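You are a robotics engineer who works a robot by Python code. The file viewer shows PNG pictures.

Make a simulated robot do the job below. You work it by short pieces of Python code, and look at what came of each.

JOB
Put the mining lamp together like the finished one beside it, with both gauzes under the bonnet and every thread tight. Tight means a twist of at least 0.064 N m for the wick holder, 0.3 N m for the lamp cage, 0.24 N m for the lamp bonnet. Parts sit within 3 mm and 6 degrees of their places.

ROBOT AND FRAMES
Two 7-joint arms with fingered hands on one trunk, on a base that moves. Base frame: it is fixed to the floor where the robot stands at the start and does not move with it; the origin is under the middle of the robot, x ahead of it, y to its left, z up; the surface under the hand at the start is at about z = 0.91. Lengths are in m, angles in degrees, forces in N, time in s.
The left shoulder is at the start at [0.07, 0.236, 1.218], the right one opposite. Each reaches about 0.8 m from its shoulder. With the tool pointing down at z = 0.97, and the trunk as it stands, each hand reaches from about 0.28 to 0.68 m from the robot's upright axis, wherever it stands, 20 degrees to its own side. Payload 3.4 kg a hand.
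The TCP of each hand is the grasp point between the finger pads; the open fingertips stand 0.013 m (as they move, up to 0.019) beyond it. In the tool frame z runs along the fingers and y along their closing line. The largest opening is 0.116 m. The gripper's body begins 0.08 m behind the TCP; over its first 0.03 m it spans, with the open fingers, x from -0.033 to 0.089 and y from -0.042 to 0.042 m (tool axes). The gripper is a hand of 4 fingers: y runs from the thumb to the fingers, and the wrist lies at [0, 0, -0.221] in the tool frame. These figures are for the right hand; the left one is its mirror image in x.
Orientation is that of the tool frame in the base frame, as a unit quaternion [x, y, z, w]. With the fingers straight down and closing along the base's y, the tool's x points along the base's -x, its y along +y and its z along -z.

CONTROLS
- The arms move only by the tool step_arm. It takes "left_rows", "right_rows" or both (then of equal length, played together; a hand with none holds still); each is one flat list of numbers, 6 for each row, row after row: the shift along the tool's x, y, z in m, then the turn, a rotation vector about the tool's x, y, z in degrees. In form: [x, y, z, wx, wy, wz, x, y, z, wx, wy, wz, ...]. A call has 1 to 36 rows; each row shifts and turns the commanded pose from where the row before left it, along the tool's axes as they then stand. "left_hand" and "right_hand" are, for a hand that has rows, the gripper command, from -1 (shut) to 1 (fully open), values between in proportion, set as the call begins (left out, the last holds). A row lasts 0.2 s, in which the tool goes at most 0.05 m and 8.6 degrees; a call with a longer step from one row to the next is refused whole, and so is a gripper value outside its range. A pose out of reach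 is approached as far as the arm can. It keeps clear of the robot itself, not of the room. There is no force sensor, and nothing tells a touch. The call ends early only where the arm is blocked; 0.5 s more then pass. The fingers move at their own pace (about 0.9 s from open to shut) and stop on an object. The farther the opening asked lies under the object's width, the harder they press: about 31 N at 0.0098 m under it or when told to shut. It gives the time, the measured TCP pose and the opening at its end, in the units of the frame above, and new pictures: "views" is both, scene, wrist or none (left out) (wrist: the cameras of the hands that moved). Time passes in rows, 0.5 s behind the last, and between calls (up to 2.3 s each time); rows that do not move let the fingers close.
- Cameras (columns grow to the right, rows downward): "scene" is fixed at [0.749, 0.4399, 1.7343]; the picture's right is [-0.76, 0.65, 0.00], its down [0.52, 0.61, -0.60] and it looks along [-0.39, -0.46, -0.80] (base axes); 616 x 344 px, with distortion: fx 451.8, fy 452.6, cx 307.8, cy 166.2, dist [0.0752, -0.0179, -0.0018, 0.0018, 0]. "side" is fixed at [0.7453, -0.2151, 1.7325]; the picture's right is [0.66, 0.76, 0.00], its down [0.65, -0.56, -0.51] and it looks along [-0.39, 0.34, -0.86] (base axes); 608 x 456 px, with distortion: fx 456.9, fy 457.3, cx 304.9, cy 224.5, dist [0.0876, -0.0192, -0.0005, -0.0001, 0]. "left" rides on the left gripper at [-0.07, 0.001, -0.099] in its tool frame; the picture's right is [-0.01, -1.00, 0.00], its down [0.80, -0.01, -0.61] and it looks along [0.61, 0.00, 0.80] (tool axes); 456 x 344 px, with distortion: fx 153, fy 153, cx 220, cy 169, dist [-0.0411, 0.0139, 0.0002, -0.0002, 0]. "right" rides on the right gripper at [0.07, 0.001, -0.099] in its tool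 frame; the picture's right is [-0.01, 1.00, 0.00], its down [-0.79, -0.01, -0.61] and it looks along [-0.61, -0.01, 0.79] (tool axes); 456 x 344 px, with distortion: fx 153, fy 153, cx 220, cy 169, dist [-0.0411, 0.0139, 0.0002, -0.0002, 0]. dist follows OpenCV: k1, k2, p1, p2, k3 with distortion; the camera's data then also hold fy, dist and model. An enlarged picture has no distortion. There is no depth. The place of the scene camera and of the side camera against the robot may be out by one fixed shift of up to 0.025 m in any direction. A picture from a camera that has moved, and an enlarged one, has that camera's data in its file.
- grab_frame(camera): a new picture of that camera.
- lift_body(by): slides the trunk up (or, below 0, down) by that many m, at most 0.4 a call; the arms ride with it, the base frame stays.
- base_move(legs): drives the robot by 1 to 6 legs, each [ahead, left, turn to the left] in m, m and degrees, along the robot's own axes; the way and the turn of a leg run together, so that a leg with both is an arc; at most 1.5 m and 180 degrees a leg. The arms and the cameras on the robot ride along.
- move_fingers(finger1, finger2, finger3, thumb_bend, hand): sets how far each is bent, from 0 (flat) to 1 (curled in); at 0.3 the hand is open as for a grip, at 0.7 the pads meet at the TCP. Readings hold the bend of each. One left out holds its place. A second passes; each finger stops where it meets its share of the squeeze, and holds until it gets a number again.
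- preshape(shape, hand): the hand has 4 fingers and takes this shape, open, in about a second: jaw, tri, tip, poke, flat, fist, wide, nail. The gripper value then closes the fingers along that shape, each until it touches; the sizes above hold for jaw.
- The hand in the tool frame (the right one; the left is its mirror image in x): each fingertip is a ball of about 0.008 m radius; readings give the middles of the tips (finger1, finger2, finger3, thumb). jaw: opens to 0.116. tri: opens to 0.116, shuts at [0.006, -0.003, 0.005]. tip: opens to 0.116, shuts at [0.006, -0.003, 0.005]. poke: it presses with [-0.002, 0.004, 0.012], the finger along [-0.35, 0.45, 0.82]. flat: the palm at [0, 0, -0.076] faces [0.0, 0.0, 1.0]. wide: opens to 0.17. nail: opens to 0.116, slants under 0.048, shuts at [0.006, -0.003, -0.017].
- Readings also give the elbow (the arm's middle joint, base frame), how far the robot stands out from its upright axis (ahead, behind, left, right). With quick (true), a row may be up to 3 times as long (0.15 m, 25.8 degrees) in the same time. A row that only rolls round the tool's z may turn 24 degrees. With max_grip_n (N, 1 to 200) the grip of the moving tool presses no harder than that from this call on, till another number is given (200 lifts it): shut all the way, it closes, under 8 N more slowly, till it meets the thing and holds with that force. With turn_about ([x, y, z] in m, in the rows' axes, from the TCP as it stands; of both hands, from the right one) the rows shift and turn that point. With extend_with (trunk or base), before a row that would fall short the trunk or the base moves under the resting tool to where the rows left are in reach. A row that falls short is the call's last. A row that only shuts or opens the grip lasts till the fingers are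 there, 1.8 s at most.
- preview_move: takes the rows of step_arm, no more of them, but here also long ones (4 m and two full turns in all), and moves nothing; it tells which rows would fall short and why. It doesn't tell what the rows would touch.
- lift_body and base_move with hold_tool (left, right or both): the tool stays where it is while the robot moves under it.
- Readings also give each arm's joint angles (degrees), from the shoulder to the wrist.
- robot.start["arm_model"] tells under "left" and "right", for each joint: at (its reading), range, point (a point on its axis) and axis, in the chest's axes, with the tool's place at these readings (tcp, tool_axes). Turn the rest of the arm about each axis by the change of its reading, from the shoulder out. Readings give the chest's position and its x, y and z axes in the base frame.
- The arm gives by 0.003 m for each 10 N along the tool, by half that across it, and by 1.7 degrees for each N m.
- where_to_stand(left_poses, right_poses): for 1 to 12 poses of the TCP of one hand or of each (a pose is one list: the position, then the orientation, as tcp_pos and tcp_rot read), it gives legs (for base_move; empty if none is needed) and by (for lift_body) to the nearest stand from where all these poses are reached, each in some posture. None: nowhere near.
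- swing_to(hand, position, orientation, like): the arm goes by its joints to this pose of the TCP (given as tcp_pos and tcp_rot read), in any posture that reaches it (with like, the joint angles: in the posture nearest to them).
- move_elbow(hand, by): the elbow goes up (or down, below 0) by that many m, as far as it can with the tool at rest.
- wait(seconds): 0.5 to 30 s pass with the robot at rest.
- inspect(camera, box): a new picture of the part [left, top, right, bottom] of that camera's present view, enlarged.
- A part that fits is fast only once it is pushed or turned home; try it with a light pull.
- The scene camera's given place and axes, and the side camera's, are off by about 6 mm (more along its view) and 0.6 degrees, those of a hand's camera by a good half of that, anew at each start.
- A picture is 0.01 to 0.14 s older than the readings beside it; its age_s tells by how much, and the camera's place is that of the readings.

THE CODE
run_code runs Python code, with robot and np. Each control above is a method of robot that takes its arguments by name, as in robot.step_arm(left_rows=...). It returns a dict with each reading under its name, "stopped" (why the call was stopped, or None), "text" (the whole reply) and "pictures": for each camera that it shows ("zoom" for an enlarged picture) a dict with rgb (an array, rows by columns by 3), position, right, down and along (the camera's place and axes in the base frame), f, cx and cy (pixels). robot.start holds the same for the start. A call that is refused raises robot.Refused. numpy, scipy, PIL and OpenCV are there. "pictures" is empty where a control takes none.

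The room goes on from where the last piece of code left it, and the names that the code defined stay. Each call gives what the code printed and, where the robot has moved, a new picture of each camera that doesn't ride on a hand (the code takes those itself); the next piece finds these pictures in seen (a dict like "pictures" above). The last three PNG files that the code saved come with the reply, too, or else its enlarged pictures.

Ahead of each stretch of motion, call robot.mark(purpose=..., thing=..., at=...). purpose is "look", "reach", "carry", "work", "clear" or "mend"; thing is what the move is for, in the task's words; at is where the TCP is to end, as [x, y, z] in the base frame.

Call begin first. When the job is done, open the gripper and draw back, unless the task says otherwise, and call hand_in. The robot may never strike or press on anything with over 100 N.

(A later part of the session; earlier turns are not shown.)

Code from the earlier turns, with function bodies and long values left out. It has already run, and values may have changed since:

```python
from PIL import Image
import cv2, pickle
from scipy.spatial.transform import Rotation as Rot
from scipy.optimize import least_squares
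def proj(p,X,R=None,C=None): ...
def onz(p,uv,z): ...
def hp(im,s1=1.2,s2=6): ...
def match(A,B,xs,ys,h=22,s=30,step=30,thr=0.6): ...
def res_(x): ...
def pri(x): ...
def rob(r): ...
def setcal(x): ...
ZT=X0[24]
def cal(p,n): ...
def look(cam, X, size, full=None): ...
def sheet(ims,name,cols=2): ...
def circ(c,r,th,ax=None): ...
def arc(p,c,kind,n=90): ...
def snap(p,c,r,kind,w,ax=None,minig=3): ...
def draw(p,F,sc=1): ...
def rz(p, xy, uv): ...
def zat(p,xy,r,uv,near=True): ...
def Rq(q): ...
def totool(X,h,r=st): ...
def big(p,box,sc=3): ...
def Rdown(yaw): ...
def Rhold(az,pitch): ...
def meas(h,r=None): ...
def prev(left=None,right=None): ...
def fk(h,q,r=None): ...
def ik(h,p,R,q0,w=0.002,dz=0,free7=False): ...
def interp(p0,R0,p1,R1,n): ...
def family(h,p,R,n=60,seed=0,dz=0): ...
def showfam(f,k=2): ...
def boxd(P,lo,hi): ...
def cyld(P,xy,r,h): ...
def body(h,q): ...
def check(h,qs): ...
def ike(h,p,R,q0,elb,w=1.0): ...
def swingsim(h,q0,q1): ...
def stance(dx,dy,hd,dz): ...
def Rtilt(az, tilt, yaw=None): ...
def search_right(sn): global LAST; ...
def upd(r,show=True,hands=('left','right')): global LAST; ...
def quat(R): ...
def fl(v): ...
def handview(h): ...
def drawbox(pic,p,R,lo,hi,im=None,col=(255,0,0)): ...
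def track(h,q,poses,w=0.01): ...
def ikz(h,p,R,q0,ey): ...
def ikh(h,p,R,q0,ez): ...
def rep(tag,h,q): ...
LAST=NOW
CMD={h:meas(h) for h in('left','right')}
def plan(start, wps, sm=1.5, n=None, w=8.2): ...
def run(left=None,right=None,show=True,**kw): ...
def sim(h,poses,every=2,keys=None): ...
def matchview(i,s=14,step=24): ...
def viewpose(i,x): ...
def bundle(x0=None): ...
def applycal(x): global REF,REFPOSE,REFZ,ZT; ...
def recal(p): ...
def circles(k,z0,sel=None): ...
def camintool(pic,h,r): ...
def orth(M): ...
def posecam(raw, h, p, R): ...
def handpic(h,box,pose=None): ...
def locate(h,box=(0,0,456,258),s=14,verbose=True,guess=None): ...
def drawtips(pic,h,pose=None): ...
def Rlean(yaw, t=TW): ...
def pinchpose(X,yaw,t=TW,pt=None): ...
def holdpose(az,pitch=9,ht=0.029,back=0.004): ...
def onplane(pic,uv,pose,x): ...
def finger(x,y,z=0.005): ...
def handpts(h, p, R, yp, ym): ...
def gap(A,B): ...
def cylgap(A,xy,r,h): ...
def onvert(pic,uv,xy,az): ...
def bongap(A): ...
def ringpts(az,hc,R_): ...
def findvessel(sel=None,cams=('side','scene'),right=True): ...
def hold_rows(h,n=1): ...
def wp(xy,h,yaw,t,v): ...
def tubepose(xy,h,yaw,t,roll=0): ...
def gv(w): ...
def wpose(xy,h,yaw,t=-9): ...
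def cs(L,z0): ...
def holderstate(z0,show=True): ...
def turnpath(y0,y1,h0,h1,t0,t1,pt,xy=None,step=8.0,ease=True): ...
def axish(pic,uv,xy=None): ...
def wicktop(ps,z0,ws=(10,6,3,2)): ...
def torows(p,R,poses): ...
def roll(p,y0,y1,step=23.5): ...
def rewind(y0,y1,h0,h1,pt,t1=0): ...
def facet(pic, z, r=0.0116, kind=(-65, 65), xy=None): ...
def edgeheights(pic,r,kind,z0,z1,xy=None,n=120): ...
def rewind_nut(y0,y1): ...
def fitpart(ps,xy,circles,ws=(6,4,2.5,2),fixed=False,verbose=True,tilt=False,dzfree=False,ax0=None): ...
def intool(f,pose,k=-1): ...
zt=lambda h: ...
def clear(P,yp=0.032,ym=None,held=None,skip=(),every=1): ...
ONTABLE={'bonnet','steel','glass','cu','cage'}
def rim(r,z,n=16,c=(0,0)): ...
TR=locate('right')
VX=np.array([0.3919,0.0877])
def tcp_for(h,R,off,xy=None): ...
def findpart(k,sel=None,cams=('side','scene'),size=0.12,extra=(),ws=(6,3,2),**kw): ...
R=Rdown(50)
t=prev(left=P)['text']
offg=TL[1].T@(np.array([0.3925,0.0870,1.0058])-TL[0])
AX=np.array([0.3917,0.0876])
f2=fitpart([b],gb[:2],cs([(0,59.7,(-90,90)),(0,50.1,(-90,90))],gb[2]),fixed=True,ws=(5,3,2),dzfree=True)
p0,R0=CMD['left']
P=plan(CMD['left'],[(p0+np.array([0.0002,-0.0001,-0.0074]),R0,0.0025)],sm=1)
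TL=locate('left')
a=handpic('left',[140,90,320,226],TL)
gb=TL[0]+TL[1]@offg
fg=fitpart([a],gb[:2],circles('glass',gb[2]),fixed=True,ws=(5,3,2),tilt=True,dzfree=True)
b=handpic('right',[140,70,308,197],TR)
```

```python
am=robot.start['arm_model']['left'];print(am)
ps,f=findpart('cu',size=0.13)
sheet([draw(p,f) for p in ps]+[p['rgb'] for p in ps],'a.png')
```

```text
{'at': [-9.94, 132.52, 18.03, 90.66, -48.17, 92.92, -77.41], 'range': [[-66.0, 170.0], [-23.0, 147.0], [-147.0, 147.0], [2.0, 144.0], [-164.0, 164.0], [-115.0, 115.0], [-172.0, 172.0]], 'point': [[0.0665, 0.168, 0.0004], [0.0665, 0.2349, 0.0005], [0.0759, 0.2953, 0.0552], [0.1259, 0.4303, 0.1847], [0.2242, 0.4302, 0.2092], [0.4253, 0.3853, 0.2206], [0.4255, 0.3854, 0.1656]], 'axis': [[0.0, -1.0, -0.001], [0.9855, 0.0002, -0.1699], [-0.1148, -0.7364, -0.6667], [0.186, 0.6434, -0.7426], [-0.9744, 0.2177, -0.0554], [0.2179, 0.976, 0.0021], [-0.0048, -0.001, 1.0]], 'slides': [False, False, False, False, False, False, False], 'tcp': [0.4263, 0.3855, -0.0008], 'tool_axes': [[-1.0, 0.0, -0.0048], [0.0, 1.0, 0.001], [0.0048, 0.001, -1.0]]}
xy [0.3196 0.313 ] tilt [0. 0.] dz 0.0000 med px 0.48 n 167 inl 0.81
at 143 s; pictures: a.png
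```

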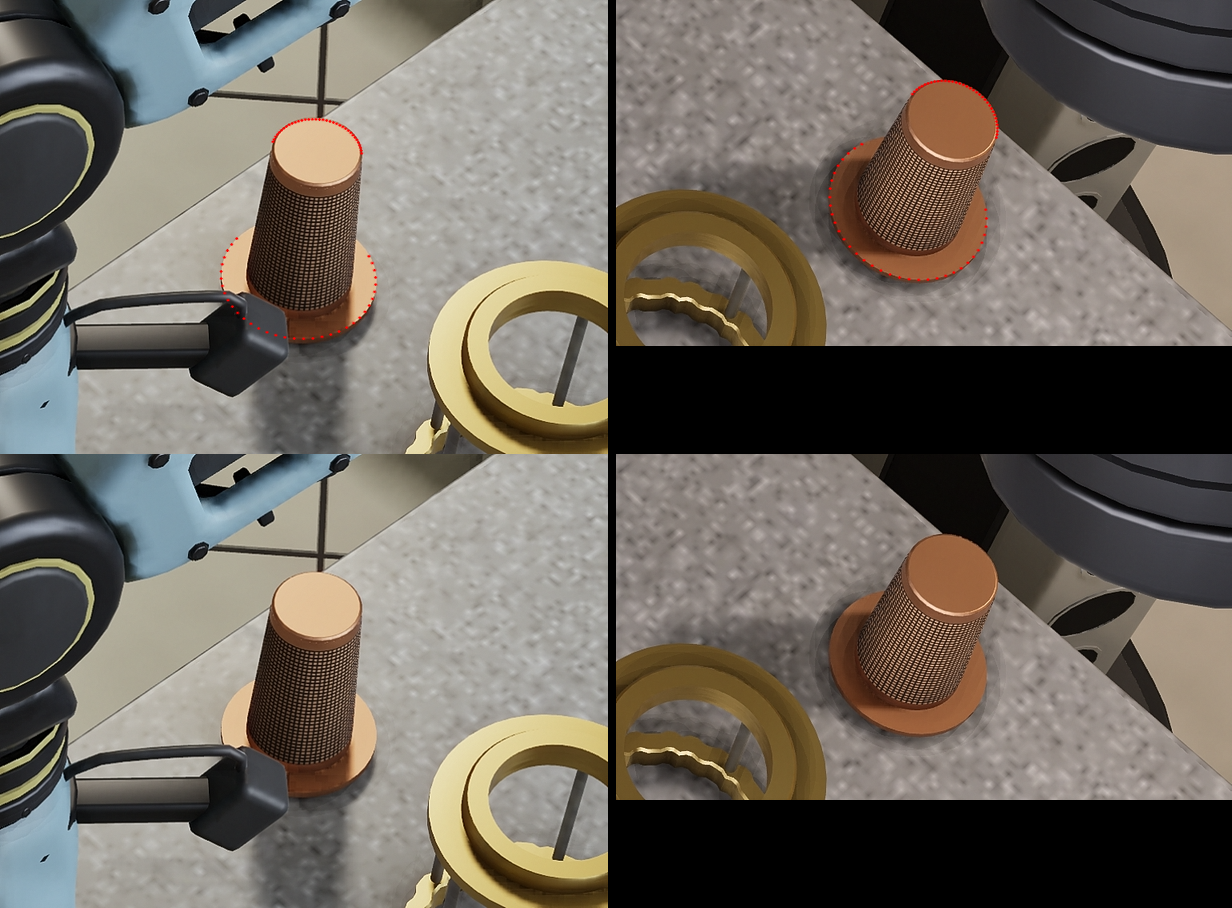

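```python
CX=np.array([0.3196,0.3130])
STACK=[0.128]
q0=np.array(LAST['left_joint angles'])
def cupath(az,tilt,yaw,hg=0.048):
    Rg=Rtilt(az,tilt,yaw);pg=np.r_[CX,ZT+hg]
    p0,R0=CMD['left']
    d=np.array([np.cos(np.radians(yaw)),np.sin(np.radians(yaw)),0])
    wp=[(p0+[0,0,0.045],R0,0.02),((0.385,0.17,ZT+0.16),Rtilt(az,tilt*0.5,(50+yaw)/2),0.03),(pg-Rg[:,2]*0.06,Rg,0.03),(pg,Rg,0.015)]
    return plan(CMD['left'],wp,sm=2),pg,Rg
for az,tilt,yaw in[(180,10,90),(180,15,90),(180,20,90),(150,15,150),(150,20,150),(130,20,130),(130,25,130),(165,15,75),(170,15,120)]:
    P,pg,Rg=cupath(az,tilt,yaw)
    qs=np.array(track('left',q0,P))
    print((az,tilt,yaw),len(P),'qend',qs[-1].round(0),'q4max',qs[:,3].max().round(1),'q7max',qs[:,6].max().round(0))
    clear([(pg,Rg)],0.035)
```

```text
ik err 0.21
   ik err 1.01
   ik err 1.36
   ik err 1.29
   ik err 1.04
   ik err 0.71
   ik err 0.43
   ik err 0.32
(180, 10, 90) 17 qend [  98.   98. -130.  144. -107.   76.   73.] q4max 144.0 q7max 76.0
0 [0.32  0.313 0.958] {'cu': 0, 'cage': 12, 'top': 29}
(180, 15, 90) 17 qend [ 100.   96. -131.  141. -100.   77.   70.] q4max 142.6 q7max 73.0
0 [0.32  0.313 0.958] {'cu': 0, 'cage': 10, 'top': 26}
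(180, 20, 90) 17 qend [ 100.   93. -130.  137.  -94.   77.   67.] q4max 137.4 q7max 70.0
0 [0.32  0.313 0.958] {'cu': -2, 'cage': 8, 'top': 23}
(150, 15, 150) 21 qend [ 105.   87. -136.  141. -103.   80.  140.] q4max 143.3 q7max 140.0
0 [0.32  0.313 0.958] {'cu': 1, 'cage': 27, 'top': 30}
(150, 20, 150) 21 qend [ 105.   82. -136.  137.  -96.   80.  140.] q4max 138.4 q7max 140.0
0 [0.32  0.313 0.958] {'cu': 0, 'cage': 22, 'top': 29}
(130, 20, 130) 19 qend [ 105.   76. -137.  139. -100.   82.  128.] q4max 140.8 q7max 128.0
0 [0.32  0.313 0.958] {'cu': 0, 'cage': 12, 'top': 29}
(130, 25, 130) 19 qend [ 105.   69. -138.  136.  -95.   82.  129.] q4max 136.1 q7max 129.0
0 [0.32  0.313 0.958] {'cu': 0, 'cage': 10, 'top': 27}
(165, 15, 75) 17 qend [ 100.   91. -131.  141. -101.   78.   60.] q4max 142.6 q7max 64.0
0 [0.32  0.313 0.958] {'cu': 0, 'cage': 7, 'top': 26}
(170, 15, 120) 18 qend [ 102.   93. -133.  141. -101.   78.  103.] q4max 142.5 q7max 103.0
0 [0.32  0.313 0.958] {'cu': -1, 'cage': 9, 'top': 25}
at 143 s; pictures: none, as the robot has not moved
```

```python
Rg=Rtilt(150,20,150);pg=np.r_[CX,ZT+0.048]
CMD['left']=(TL[0]*0.5+CMD['left'][0]*0.5,Rot.from_matrix([TL[1],CMD['left'][1]]).mean().as_matrix())
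p0,R0=CMD['left']
pre=pg-Rg[:,2]*0.05
wp=[(p0+[0,0,0.045],R0,0.018),((0.385,0.19,ZT+0.165),Rtilt(140,12,100),0.03),((0.352,0.28,ZT+0.135),Rtilt(150,22,143),0.03),(pre,Rg,0.02)]
P=plan(CMD['left'],wp,sm=2)
P2=plan(P[-1],[(pg,Rg,0.015)],sm=1.5)
clear(P+P2,0.036)
print(prev(left=P+P2)['text'])
qs=sim('left',P+P2,3)
```

```text
0 [0.391 0.087 1.026] {'HR': 25, 'ves': -8}
1 [0.391 0.087 1.039] {'HR': 36, 'ves': -8}
2 [0.391 0.088 1.056] {'HR': 52, 'ves': 5}
3 [0.39  0.096 1.066] {'ves': 15}
4 [0.389 0.11  1.069] {'ves': 16}
5 [0.389 0.126 1.07 ] {'ves': 16}
6 [0.388 0.143 1.071] {'ves': 16}
7 [0.387 0.159 1.072] {'ves': 20}
8 [0.386 0.175 1.074] {'ves': 34}
9 [0.383 0.191 1.073] {'ves': 49}
10 [0.379 0.207 1.069] {'ves': 56, 'cage': 59}
11 [0.373 0.224 1.063] {'cage': 51}
12 [0.367 0.24  1.058] {'cage': 39}
13 [0.36  0.257 1.052] {'cage': 29}
14 [0.354 0.273 1.046] {'cu': 52, 'cage': 22}
15 [0.348 0.285 1.035] {'cu': 39, 'cage': 18}
16 [0.341 0.295 1.02 ] {'cu': 24, 'cage': 19}
17 [0.336 0.302 1.009] {'cu': 14, 'cage': 21}
18 [0.334 0.304 1.005] {'cu': 12, 'cage': 22}
19 [0.333 0.305 1.   ] {'cu': 8, 'cage': 21}
20 [0.329 0.307 0.988] {'cu': -1, 'cage': 19, 'top': 59}
21 [0.325 0.31  0.974] {'cu': 0, 'cage': 19, 'top': 46}
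22 [0.321 0.312 0.962] {'cu': 2, 'cage': 21, 'top': 33}
23 [0.32  0.313 0.958] {'cu': 1, 'cage': 22, 'top': 29}
every row is in reach
left fingertips at the last pose, as now bent (base frame): [[0.288, 0.296, 0.96], [0.32, 0.279, 0.947], [0.349, 0.33, 0.947], [0.318, 0.348, 0.96]]
0 [ 105.   39. -114.  121.  -88.   71.   64.] elb [0.429 0.374 1.343] {'bonnet': 0.064, 'vessel': 0.04}
3 [ 109.   41. -111.  122.  -82.   76.   66.] elb [0.423 0.387 1.36 ] {'bonnet': 0.055}
6 [ 112.   48. -114.  125.  -77.   81.   84.] elb [0.414 0.419 1.361] {'bonnet': 0.035}
9 [ 114.   57. -117.  127.  -74.   85.  101.] elb [0.398 0.457 1.355] {'bonnet': 0.053, 'cage': 0.057}
12 [ 115.   66. -123.  131.  -75.   88.  119.] elb [0.379 0.494 1.34 ] {'cage': 0.024}
15 [ 115.   77. -128.  135.  -79.   90.  134.] elb [0.348 0.532 1.316] {'cage': 0.007}
18 [ 112.   83. -132.  138.  -88.   88.  139.] elb [0.328 0.55  1.299] {'cage': 0.026}
21 [ 108.   82. -135.  138.  -93.   83.  139.] elb [0.329 0.549 1.294] {'counter': 0.043, 'cage': 0.022}
23 [ 106.   82. -137.  137.  -96.   80.  140.] elb [0.331 0.547 1.292] {'counter': 0.026, 'cage': 0.028}
at 143 s; pictures: scene, side
```

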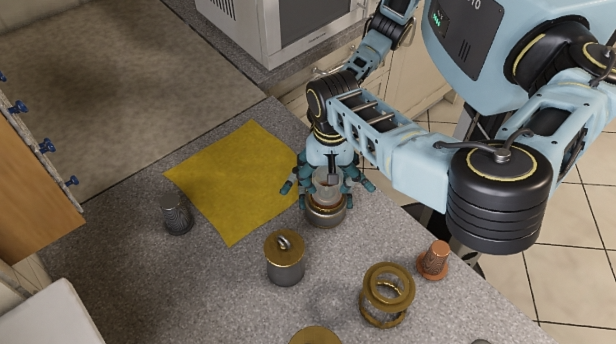

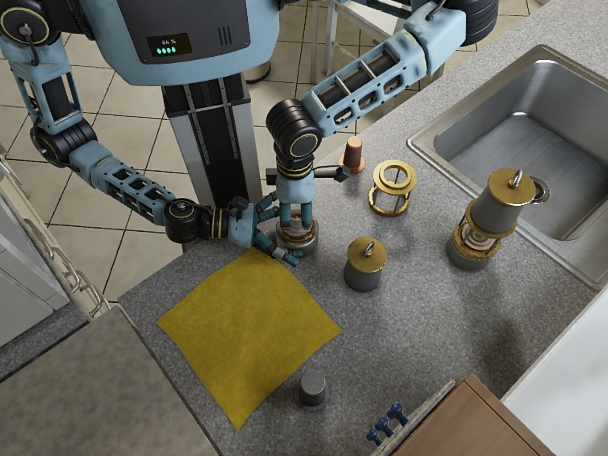

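```python
robot.mark(purpose='reach',thing='copper (inner) gauze',at=[float(v) for v in pg])
r=run(left=hold_rows('left',1)+P,left_hand=gv(0.056))
TL=locate('left')
a=handpic('left',[130,60,340,218],TL)
fc=fitpart([a],CX,cs([(77.7,32.9,'all'),(6.5,59.6,(-120,120))],ZT),fixed=True,ws=(8,5,3,2))
b=handpic('right',[120,20,336,183],TR)
pss=[look(c,np.r_[VX,ZT+0.09],0.13) for c in ('side','scene')]
fg=fitpart(pss+[b],AX,cs([(57,49.9,'all'),(57,59.6,'all')],ZT+0.0703),fixed=True,dzfree=True,ws=(5,3,2))
sheet([draw(a,fc),draw(b,fg),draw(pss[0],fg),draw(pss[1],fg)],'a.png')
```

```text
t 148.4 stopped: None
left [0.3352 0.3062 1.0051] yaw 150.0 z-axis [-0.298  0.172 -0.939] w 0.0556 q [106.6, 83.7, -126.5, 138.7, -88.7, 88.7, 138.8] elb [0.3296, 0.5509, 1.2943]
  left meas-cmd mm [0.8 1.8 0.4] deg [-0.03 -0.14  0.03]
locate left n 266 [0.3355 0.3053 1.0046] true-meas mm [ 0.3 -0.9 -0.5] true-cmd mm [ 1.1  0.9 -0.1] deg [ 0.08  0.04 -0.1 ]
xy [0.3197 0.3133] tilt [0. 0.] dz 0.0000 med px 0.45 n 129 inl 0.69
xy [0.3915 0.0872] tilt [0. 0.] dz 0.0003 med px 0.57 n 482 inl 0.70
at 148 s; pictures: scene, side, a.png
```

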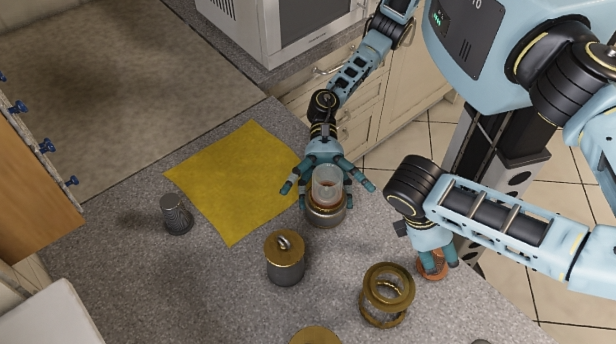

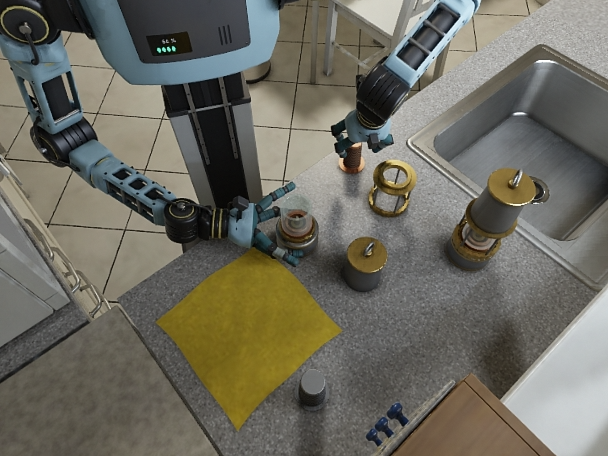

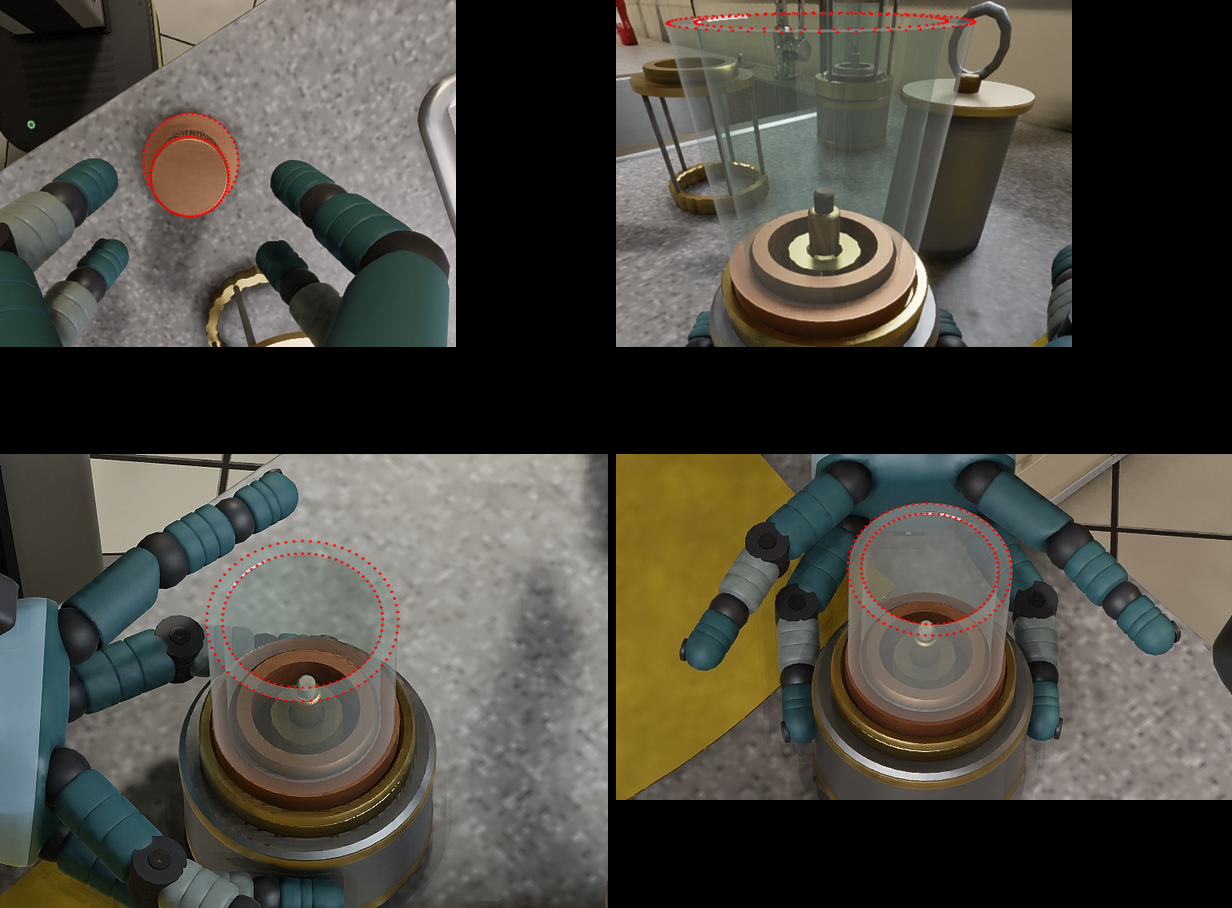

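```python
CMD['left']=TL
CX=np.array([0.3197,0.3132]);GC=np.array([-0.0005,-0.0008,0.0045])
pg=np.r_[CX,ZT+0.044]-Rg@GC
P=plan(CMD['left'],[(pg,Rg,0.015)],sm=1.5)
r=run(left=P,left_hand=gv(0.046))
TL=locate('left')
a=handpic('left',[130,100,340,258],TL)
fc=fitpart([a],CX,cs([(77.7,32.9,'all'),(6.5,59.6,(-70,70))],ZT),fixed=True,ws=(8,5,3,2))
print('axis minus grip centre mm',(fc['xy']-(TL[0]+TL[1]@GC)[:2])*1e3)
sheet([draw(a,fc),drawtips(a,'left',TL)],'a.png')
```

```text
t 149.9 stopped: None
left [0.3196 0.3096 0.9576] yaw 149.7 z-axis [-0.295  0.169 -0.94 ] w 0.0462 q [96.1, 82.6, -127.0, 138.1, -97.3, 81.5, 140.1] elb [0.3313, 0.5529, 1.2863]
  left meas-cmd mm [-1.4 -1.9 -0.2] deg [-0.04  0.11  0.25]
locate left n 207 [0.3197 0.3104 0.9578] true-meas mm [0.1 0.8 0.2] true-cmd mm [-1.4 -1.1  0.1] deg [-0.06 -0.06 -0.2 ]
xy [0.3202 0.3127] tilt [0. 0.] dz 0.0000 med px 0.81 n 127 inl 0.63
axis minus grip centre mm [1.8433 0.5653]
at 150 s; pictures: scene, side, a.png
```

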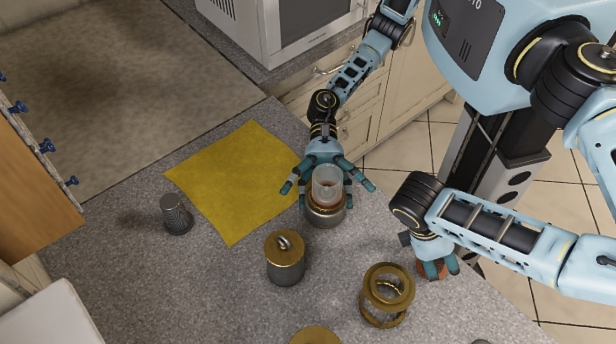

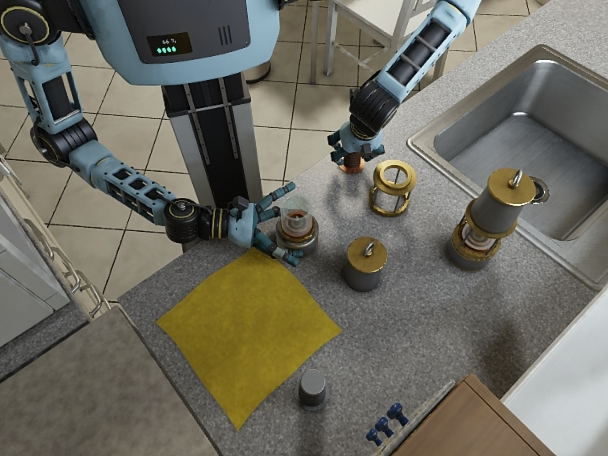

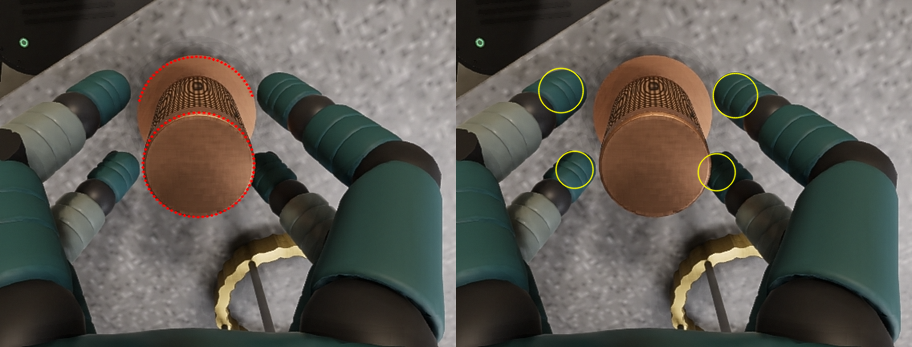

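```python
p0,R0=CMD['left'];p1=p0+[0.0014,0.0009,0]
r=run(left=[(p1,R0)]*4,left_hand=gv(0.006),max_grip_n=7.5)
print(LAST['left_fingertips'],LAST['left_bend'])
TL=locate('left')
a=handpic('left',[130,100,340,258],TL)
fc=fitpart([a],CX,cs([(77.7,32.9,'all'),(6.5,59.6,(-70,70))],ZT),fixed=True,ws=(8,5,3,2),tilt=True)
ps,f=findpart('cu',size=0.13)
sheet([draw(a,fc),drawtips(a,'left',TL),ps[0]['rgb'],ps[1]['rgb']],'a.png')
```

```text
t 151.0 stopped: None
left [0.3213 0.3108 0.9562] yaw 149.7 z-axis [-0.295  0.169 -0.94 ] w 0.0184 q [96.0, 82.6, -126.9, 137.8, -97.3, 81.5, 139.9] elb [0.3313, 0.5497, 1.2833]
  left meas-cmd mm [-1.1 -1.6 -1.6] deg [-0.04  0.11  0.25]
[[-0.0183, 0.0157, 0.0041], [0.0192, 0.0159, 0.0041], [0.0188, -0.0159, 0.0038], [-0.0179, -0.0163, 0.0043]] [0.65, 0.65, 0.65, 0.64]
locate left n 217 [0.321  0.3106 0.9573] true-meas mm [-0.3 -0.2  1.1] true-cmd mm [-1.5 -1.8 -0.5] deg [-0.13 -0.16 -0.18]
xy [0.3214 0.3109] tilt [1.13 2.36] dz 0.0000 med px 0.25 n 102 inl 0.76
xy [0.3187 0.3126] tilt [0. 0.] dz 0.0000 med px 0.31 n 90 inl 0.76
at 151 s; pictures: scene, side, a.png
```

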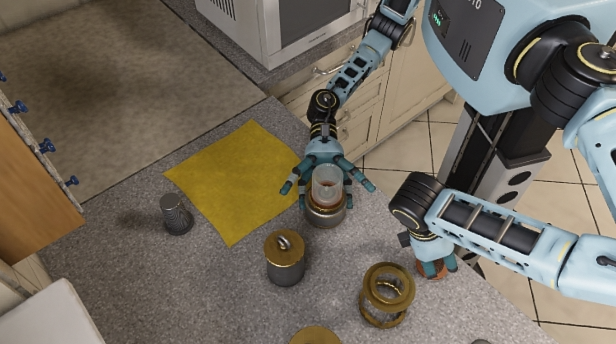

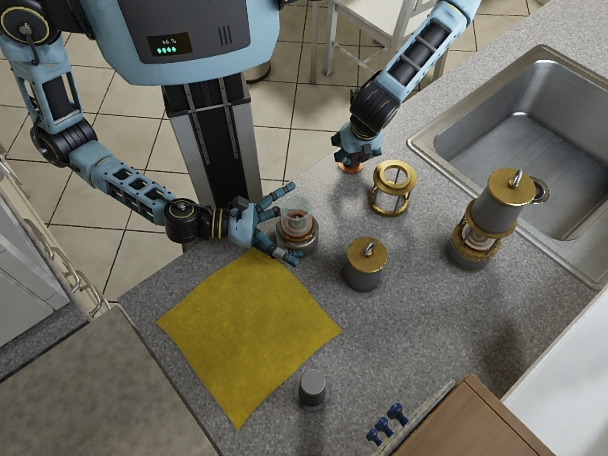

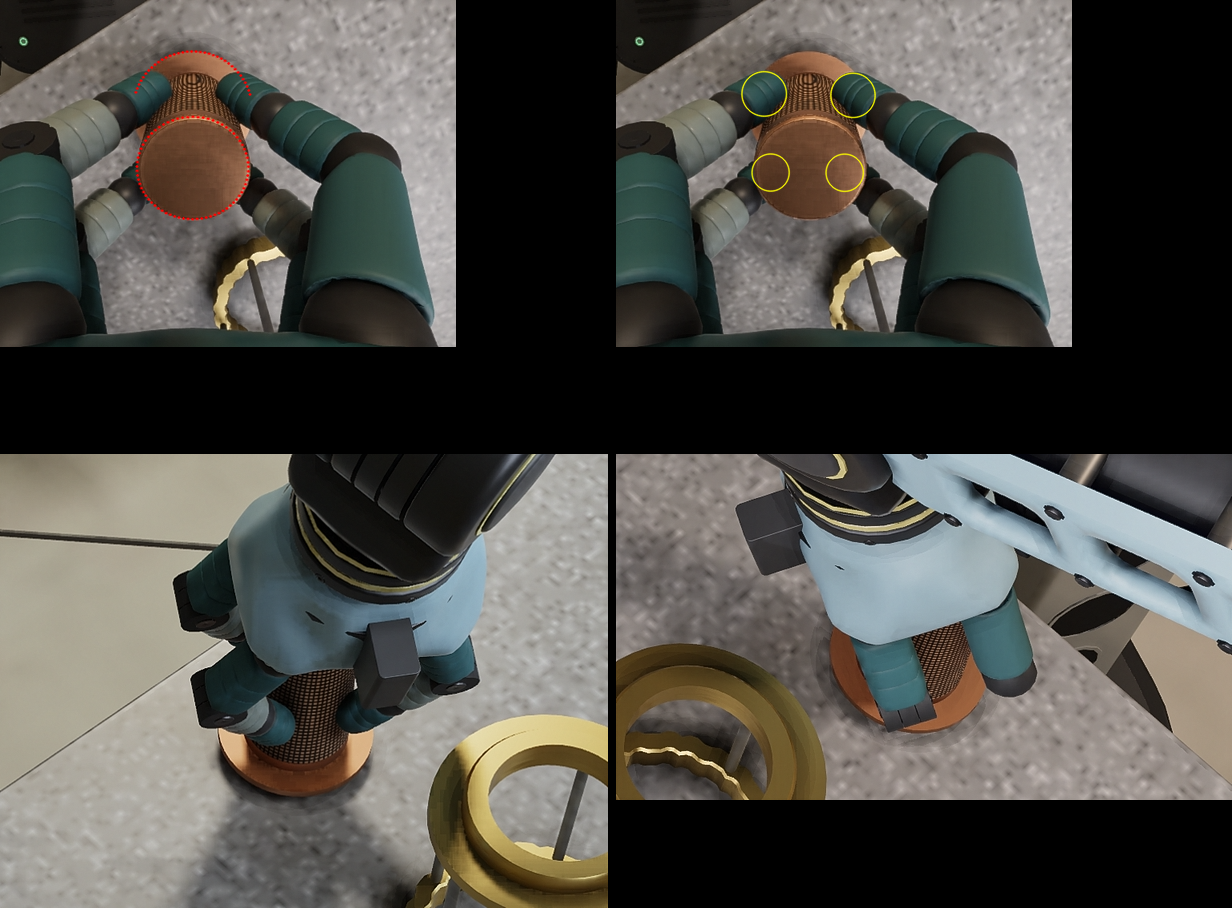

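```python
def partpose(f,h0):
    # bottom centre and axis of a fitted part whose first circle lies h0 over its bottom
    u=Rot.from_rotvec([f['ax'][0],f['ax'][1],0]).apply([0,0,1.]);return f['cs'][0][0]-u*h0,u
cb,cu_=partpose(fc,0.0777)
offc=TL[1].T@(cb-TL[0]);axc=TL[1].T@cu_;print(offc,axc,np.degrees(np.arctan2(-axc[0],-axc[2])))
def upright(ax,yaw):
    # tool orientation with this yaw in which the tool-frame axis ax is vertical
    R=Rdown(yaw);u=R@ax;v=np.cross(u,[0,0,1.]);s=np.linalg.norm(v)
    return (Rot.from_rotvec(v/s*np.arcsin(s)).as_matrix() if s>1e-9 else np.eye(3))@R
AX=np.array([0.3915,0.0874])
R=upright(axc,140);p0,R0=CMD['left']
wp=[(p0+[0.003,-0.005,0.018],R0,0.01),((0.345,0.245,ZT+0.125),Rtilt(148,20,147),0.03),((0.375,0.17,ZT+0.195),Rtilt(143,18,143),0.03),(tcp_for(0.152,R,offc,AX)+[0,0.004,0],R,0.025),(tcp_for(0.140,R,offc,AX),R,0.01)]
P=plan(CMD['left'],wp,sm=2)
ONTABLE.discard('cu')
Rz_=np.linalg.svd(axc[None])[2]
held=np.array([offc+0.003*axc+0.03*(np.cos(t)*Rz_[1]+np.sin(t)*Rz_[2]) for t in np.linspace(0,6.28,16)])
clear(P,0.016,held=held)
print(prev(left=P)['text'])
qs=sim('left',P,3)
```

```text
[ 0.0129 -0.0003  0.0459] [-0.2955 -0.0031 -0.9553] 17.189169141806563
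0 [0.323 0.312 0.96 ] {'cage': 20, 'top': 4}
1 [0.324 0.31  0.967] {'cage': 20, 'top': 12}
2 [0.327 0.302 0.98 ] {'cage': 18, 'top': 24}
3 [0.333 0.284 0.997] {'cage': 16, 'top': 42}
4 [0.339 0.263 1.017] {'cage': 27}
5 [0.346 0.242 1.037] {'cage': 44}
6 [0.354 0.221 1.057] {'HR': 53, 'ves': 53, 'cage': 50}
7 [0.363 0.201 1.076] {'HR': 57, 'ves': 47}
8 [0.371 0.179 1.094] {'ves': 26}
9 [0.378 0.157 1.104] {'ves': 22}
10 [0.383 0.132 1.107] {'ves': 24}
11 [0.388 0.108 1.108] {'ves': 26}
12 [0.391 0.092 1.105] {'HR': 56, 'ves': 23}
13 [0.392 0.087 1.1  ] {'HR': 52, 'ves': 17}
14 [0.392 0.086 1.097] {'HR': 51, 'ves': 15}
every row is in reach
left fingertips at the last pose, as now bent (base frame): [[0.366, 0.085, 1.099], [0.394, 0.062, 1.088], [0.414, 0.087, 1.088], [0.387, 0.109, 1.099]]
0 [  96.   83. -126.  137.  -96.   82.  139.] elb [0.328 0.549 1.285] {'counter': 0.028, 'cage': 0.025}
3 [ 101.   78. -122.  137.  -88.   86.  142.] elb [0.348 0.533 1.296] {'counter': 0.065, 'cage': 0.015}
6 [ 106.   63. -113.  130.  -74.   89.  145.] elb [0.391 0.479 1.325] {'cage': 0.03}
9 [ 108.   48. -106.  118.  -66.   93.  144.] elb [0.416 0.417 1.352] {}
12 [ 106.   34. -105.  105.  -65.   92.  142.] elb [0.429 0.352 1.356] {'bonnet': 0.056}
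14 [ 105.   33. -105.  104.  -65.   91.  142.] elb [0.43  0.345 1.353] {'bonnet': 0.051}
at 151 s; pictures: scene, side
```

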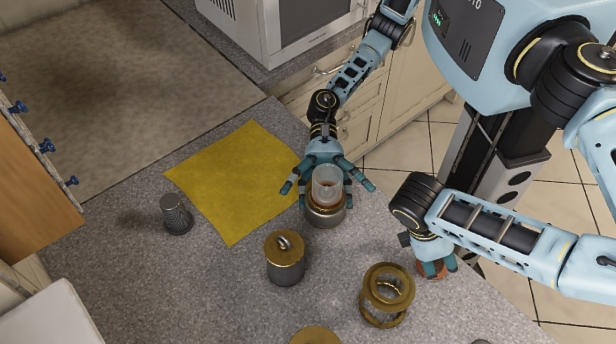

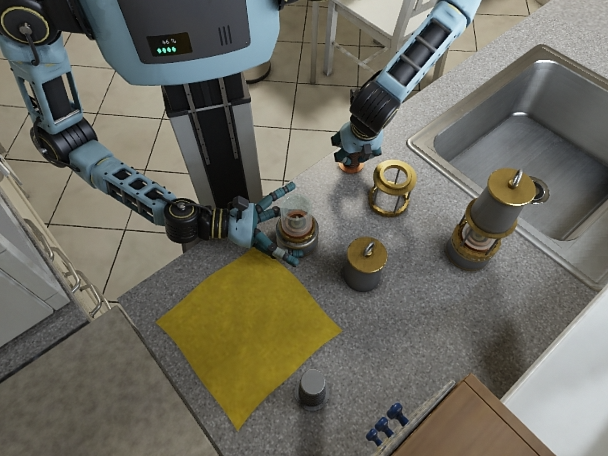

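```python
robot.mark(purpose='carry',thing='copper (inner) gauze',at=[float(v) for v in tcp_for(0.1235,R,offc,AX)])
r=run(left=P)
TL=locate('left')
a=handpic('left',[130,100,340,258],TL)
gb=TL[0]+TL[1]@offc;u=TL[1]@axc;print(gb,u)
top=gb+u*0.0777
fc=fitpart([a],top[:2],cs([(77.7,32.9,'all'),(6.5,59.6,(-70,70))],gb[2]),fixed=True,ws=(10,6,3,2),tilt=True,dzfree=True,ax0=[-u[1],u[0]])
b=handpic('right',[120,0,336,163],TR)
pss=[look(c,np.r_[VX,ZT+0.15],0.13) for c in ('side','scene')]
sheet([draw(a,fc),draw(b,fc),draw(pss[0],fc),draw(pss[1],fc)],'a.png')
```

```text
t 154.4 stopped: None
left [0.3908 0.0847 1.0969] yaw 140.0 z-axis [-0.224  0.189 -0.956] w 0.0191 q [103.5, 33.5, -102.7, 105.3, -66.7, 92.1, 144.0] elb [0.4347, 0.348, 1.3483]
  left meas-cmd mm [-1.4 -1.6 -0.4] deg [-0.14  0.15  0.01]
locate left n 690 [0.3897 0.0847 1.0968] true-meas mm [-1.1  0.  -0.1] true-cmd mm [-2.5 -1.6 -0.5] deg [-0.19 -0.03 -0.  ]
[0.3891 0.0857 1.0492] [-0.0006  0.0034  1.    ]
xy [0.3903 0.085 ] tilt [4.37 1.58] dz 0.0012 med px 0.40 n 120 inl 0.78
at 154 s; pictures: scene, side, a.png
```

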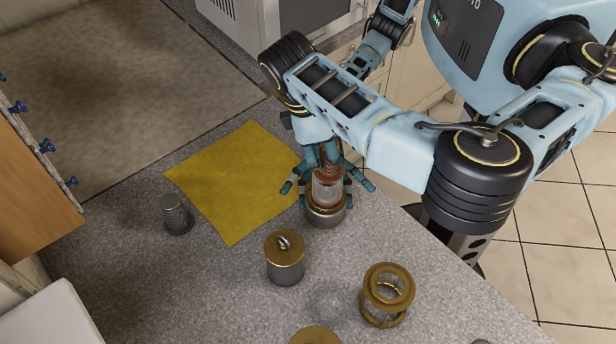

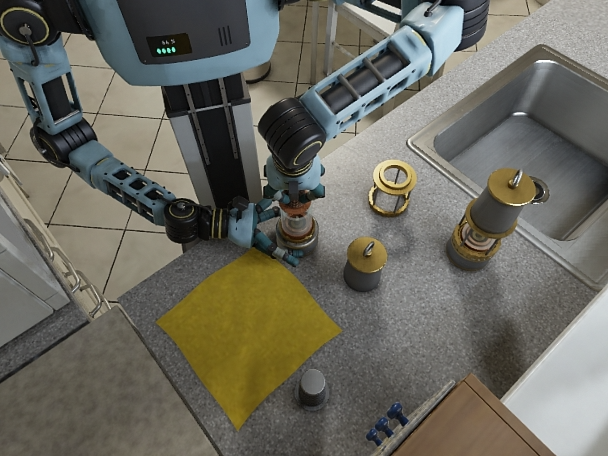

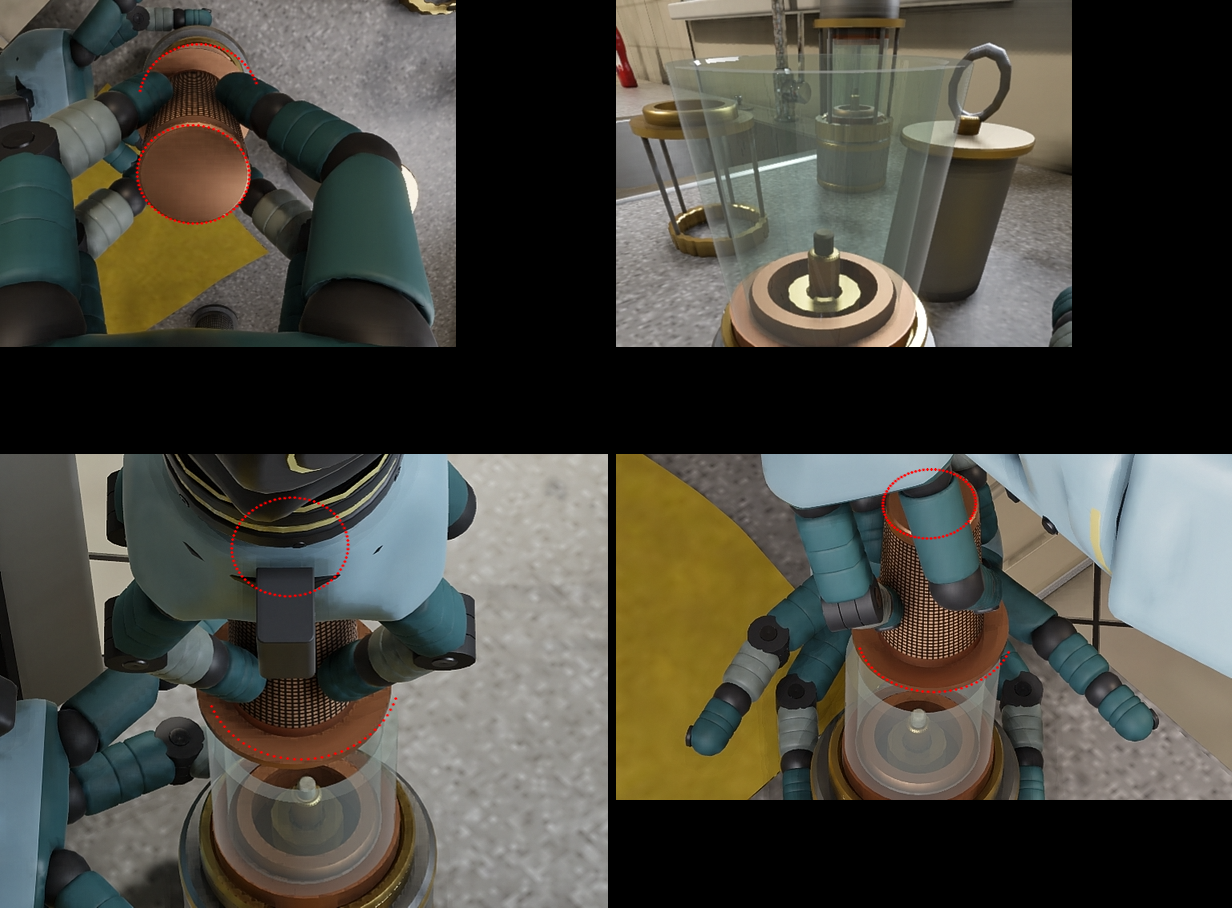

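```python
def fitaxis(obs,b0,u0,ws=(8,5,3,2),verbose=True,prior=0.0):
    # obs: (pic,h mm over the part's bottom,dia mm,kind); free: bottom centre and tilt
    x=np.r_[b0,-u0[1],u0[0]];x00=x.copy()
    def cen(x,h): return x[:3]+Rot.from_rotvec([x[3],x[4],0]).apply([0,0,h/1e3])
    for w in ws:
        E=[(p,h,d)+snap(p,cen(x,h),d/2e3,k,w,x[3:]) for p,h,d,k in obs]
        def f(y):
            r=[((proj(p,circ(cen(y,h),d/2e3,th,y[3:]))-e)*n).sum(1) for p,h,d,th,e,n in E if len(th)]
            return np.concatenate(r+[(y-x00)*np.array([30,30,30,1,1])*(1+prior)])
        x=least_squares(f,x,loss='cauchy',f_scale=0.6,x_scale=1e-3).x
    u=Rot.from_rotvec([x[3],x[4],0]).apply([0,0,1.])
    if verbose:
        print('bottom',x[:2].round(4),'h %.1f'%((x[2]-ZT)*1e3),'axis lean deg',np.degrees(u[:2]).round(2),[ (len(th),round(float(np.median(abs(((proj(p,circ(cen(x,h),d/2e3,th,x[3:]))-e)*n).sum(1)))),2)) for p,h,d,th,e,n in E if len(th)])
    return dict(b=x[:3],u=u,ax=x[3:],obs=[(p,cen(x,h),d/2e3,k) for p,h,d,k in obs])
def drawax(p,f,sc=1): return draw(p,dict(ax=f['ax'],cs=[(c,r,k) for q,c,r,k in f['obs'] if q is p]),sc)
az=handpic('left',[170,105,275,184],TL);az2=handpic('left',[170,140,275,219],TL)
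u0=np.array([0.04,-0.035,1]);b0=np.array([0.3875,0.087,1.049])
fa=fitaxis([(az2,77.7,32.9,'all'),(pss[0],4,59.6,(-80,80)),(pss[1],4,59.6,(-80,80)),(az,6.5,59.6,(-45,45))],b0,u0)
sheet([drawax(az,fa),drawax(az2,fa),drawax(pss[0],fa),drawax(pss[1],fa)],'a.png')
sheet([az['rgb'],az2['rgb'],pss[0]['rgb'],pss[1]['rgb']],'b.png')
```

```text
bottom [0.3878 0.087 ] h 140.1 axis lean deg [ 2.41 -1.61] [(77, 0.89), (45, 0.25), (43, 0.48), (43, 0.57)]
at 154 s; pictures: a.png, b.png
```

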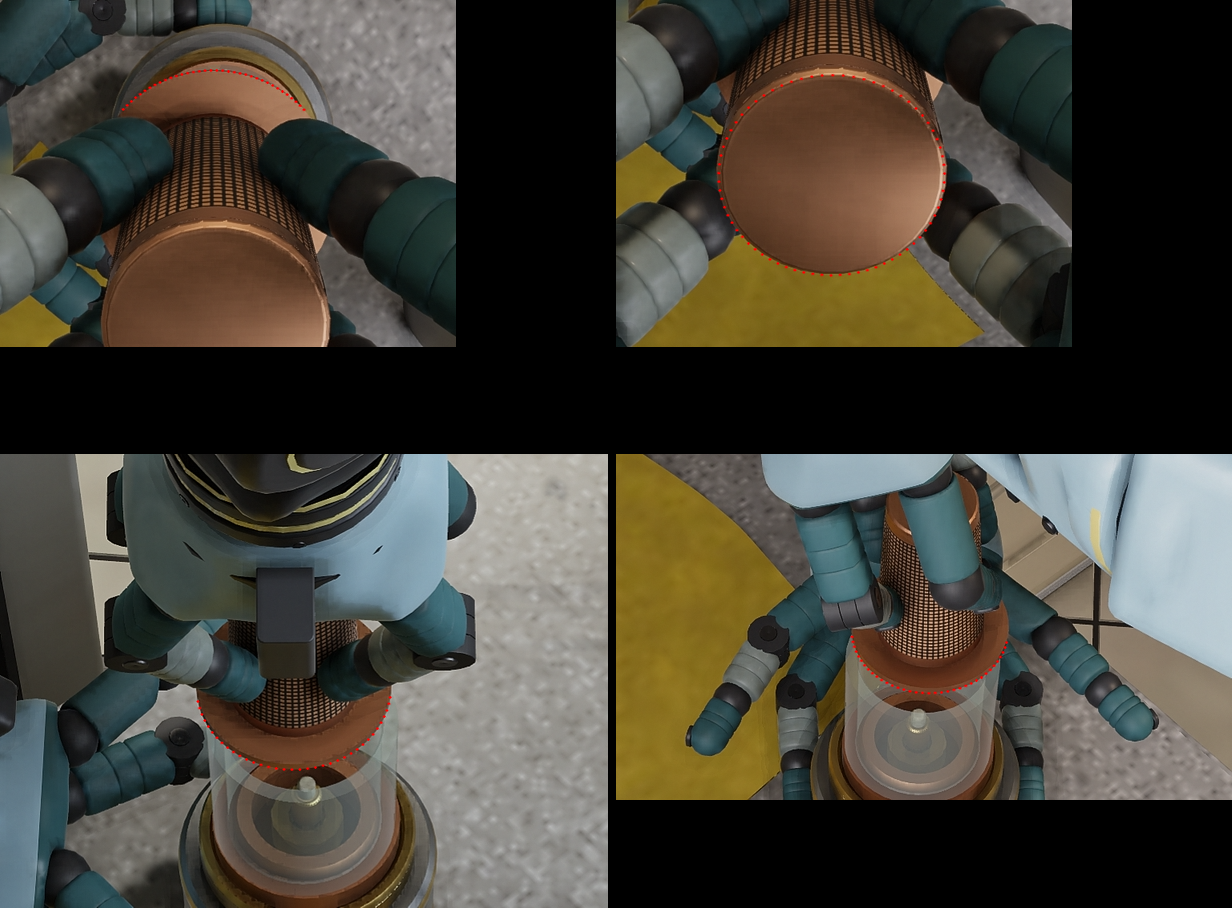

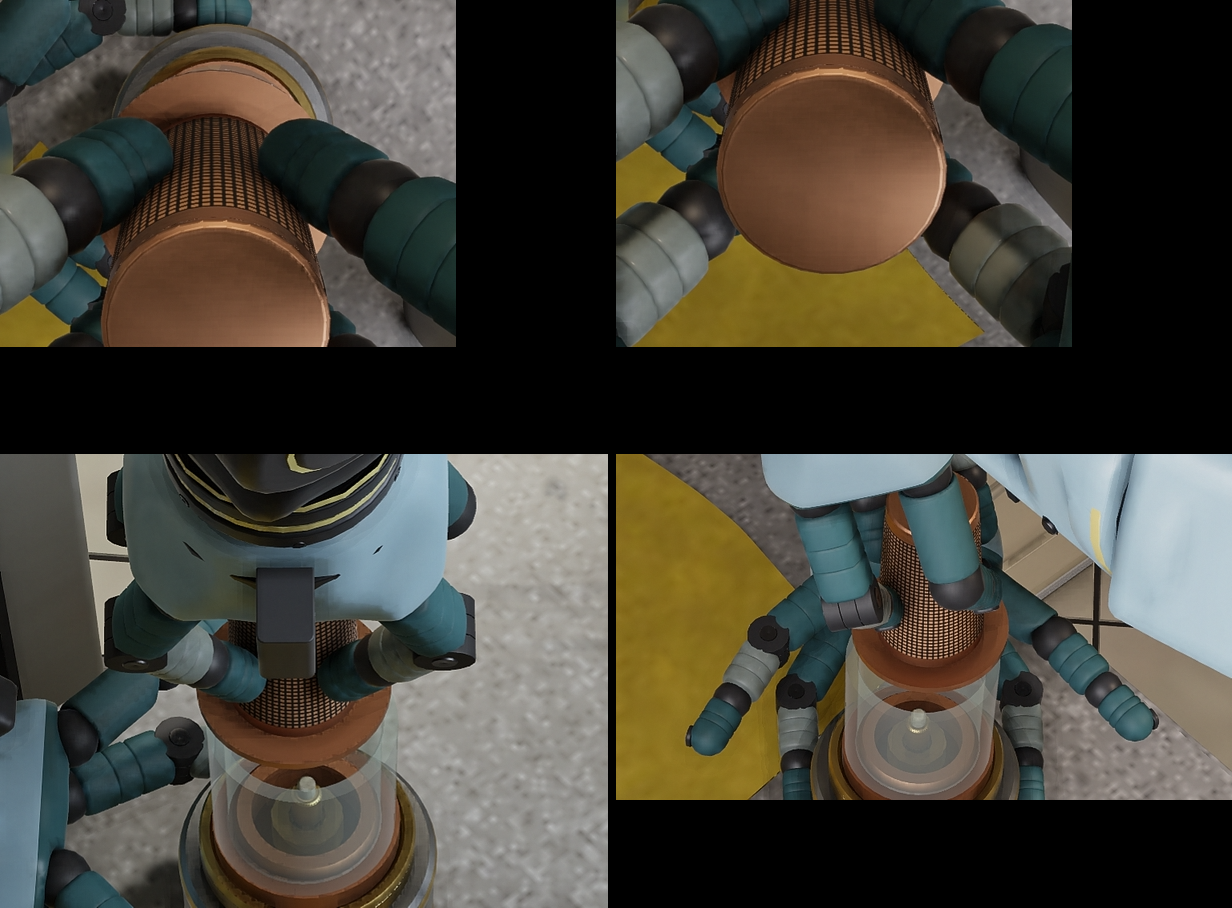

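```python
CMD['left']=TL
offc=TL[1].T@(fa['b']-TL[0]);axc=TL[1].T@fa['u'];print(offc,axc)
R=upright(axc,140)
P=plan(CMD['left'],[(tcp_for(0.130,R,offc,AX),R,0.005)],sm=1.5)
r=run(left=P)
def meas_cu():
    global TL,az,az2,pss,b,fa
    TL=locate('left')
    az=handpic('left',[170,105,275,184],TL);az2=handpic('left',[170,140,275,219],TL)
    pss=[look(c,np.r_[VX,ZT+0.14],0.11) for c in ('side','scene')]
    b=handpic('right',[130,0,310,136],TR)
    b0=TL[0]+TL[1]@offc;u0=TL[1]@axc;print('pred',b0[:2],(b0[2]-ZT)*1e3)
    fa=fitaxis([(az2,77.7,32.9,'all'),(pss[0],4,59.6,(-80,80)),(pss[1],4,59.6,(-80,80)),(az,6.5,59.6,(-45,45))],b0,u0,ws=(5,3,2))
    sheet([drawax(az,fa),draw(b,dict(ax=fa['ax'],cs=[(fa['b']+fa['u']*0.004,0.0298,'all'),(fa['b']+fa['u']*0.0065,0.0298,'near')])),drawax(pss[0],fa),drawax(pss[1],fa)],'a.png')
    Image.fromarray(cv2.resize(b['rgb'],None,fx=2,fy=2,interpolation=cv2.INTER_CUBIC)).save('b.png')
meas_cu()
```

```text
[ 0.011  -0.0005  0.0459] [-0.2446 -0.0064 -0.9696]
t 155.5 stopped: None
left [0.393  0.0864 1.087 ] yaw 140.2 z-axis [-0.188  0.163 -0.969] w 0.0194 q [103.4, 35.0, -103.5, 108.0, -69.8, 89.7, 145.1] elb [0.432, 0.354, 1.3454]
  left meas-cmd mm [ 1.6 -0.   0.1] deg [-0.13 -0.24 -0.15]
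locate left n 699 [0.3917 0.0869 1.0872] true-meas mm [-1.3  0.5  0.2] true-cmd mm [0.3 0.5 0.4] deg [0.29 0.28 0.07]
pred [0.3916 0.0881] 130.36874993429603
bottom [0.3909 0.0881] h 130.2 axis lean deg [ 1.04 -0.46] [(78, 0.6), (45, 0.27), (43, 0.52), (43, 0.29)]
at 156 s; pictures: scene, side, a.png, b.png
```

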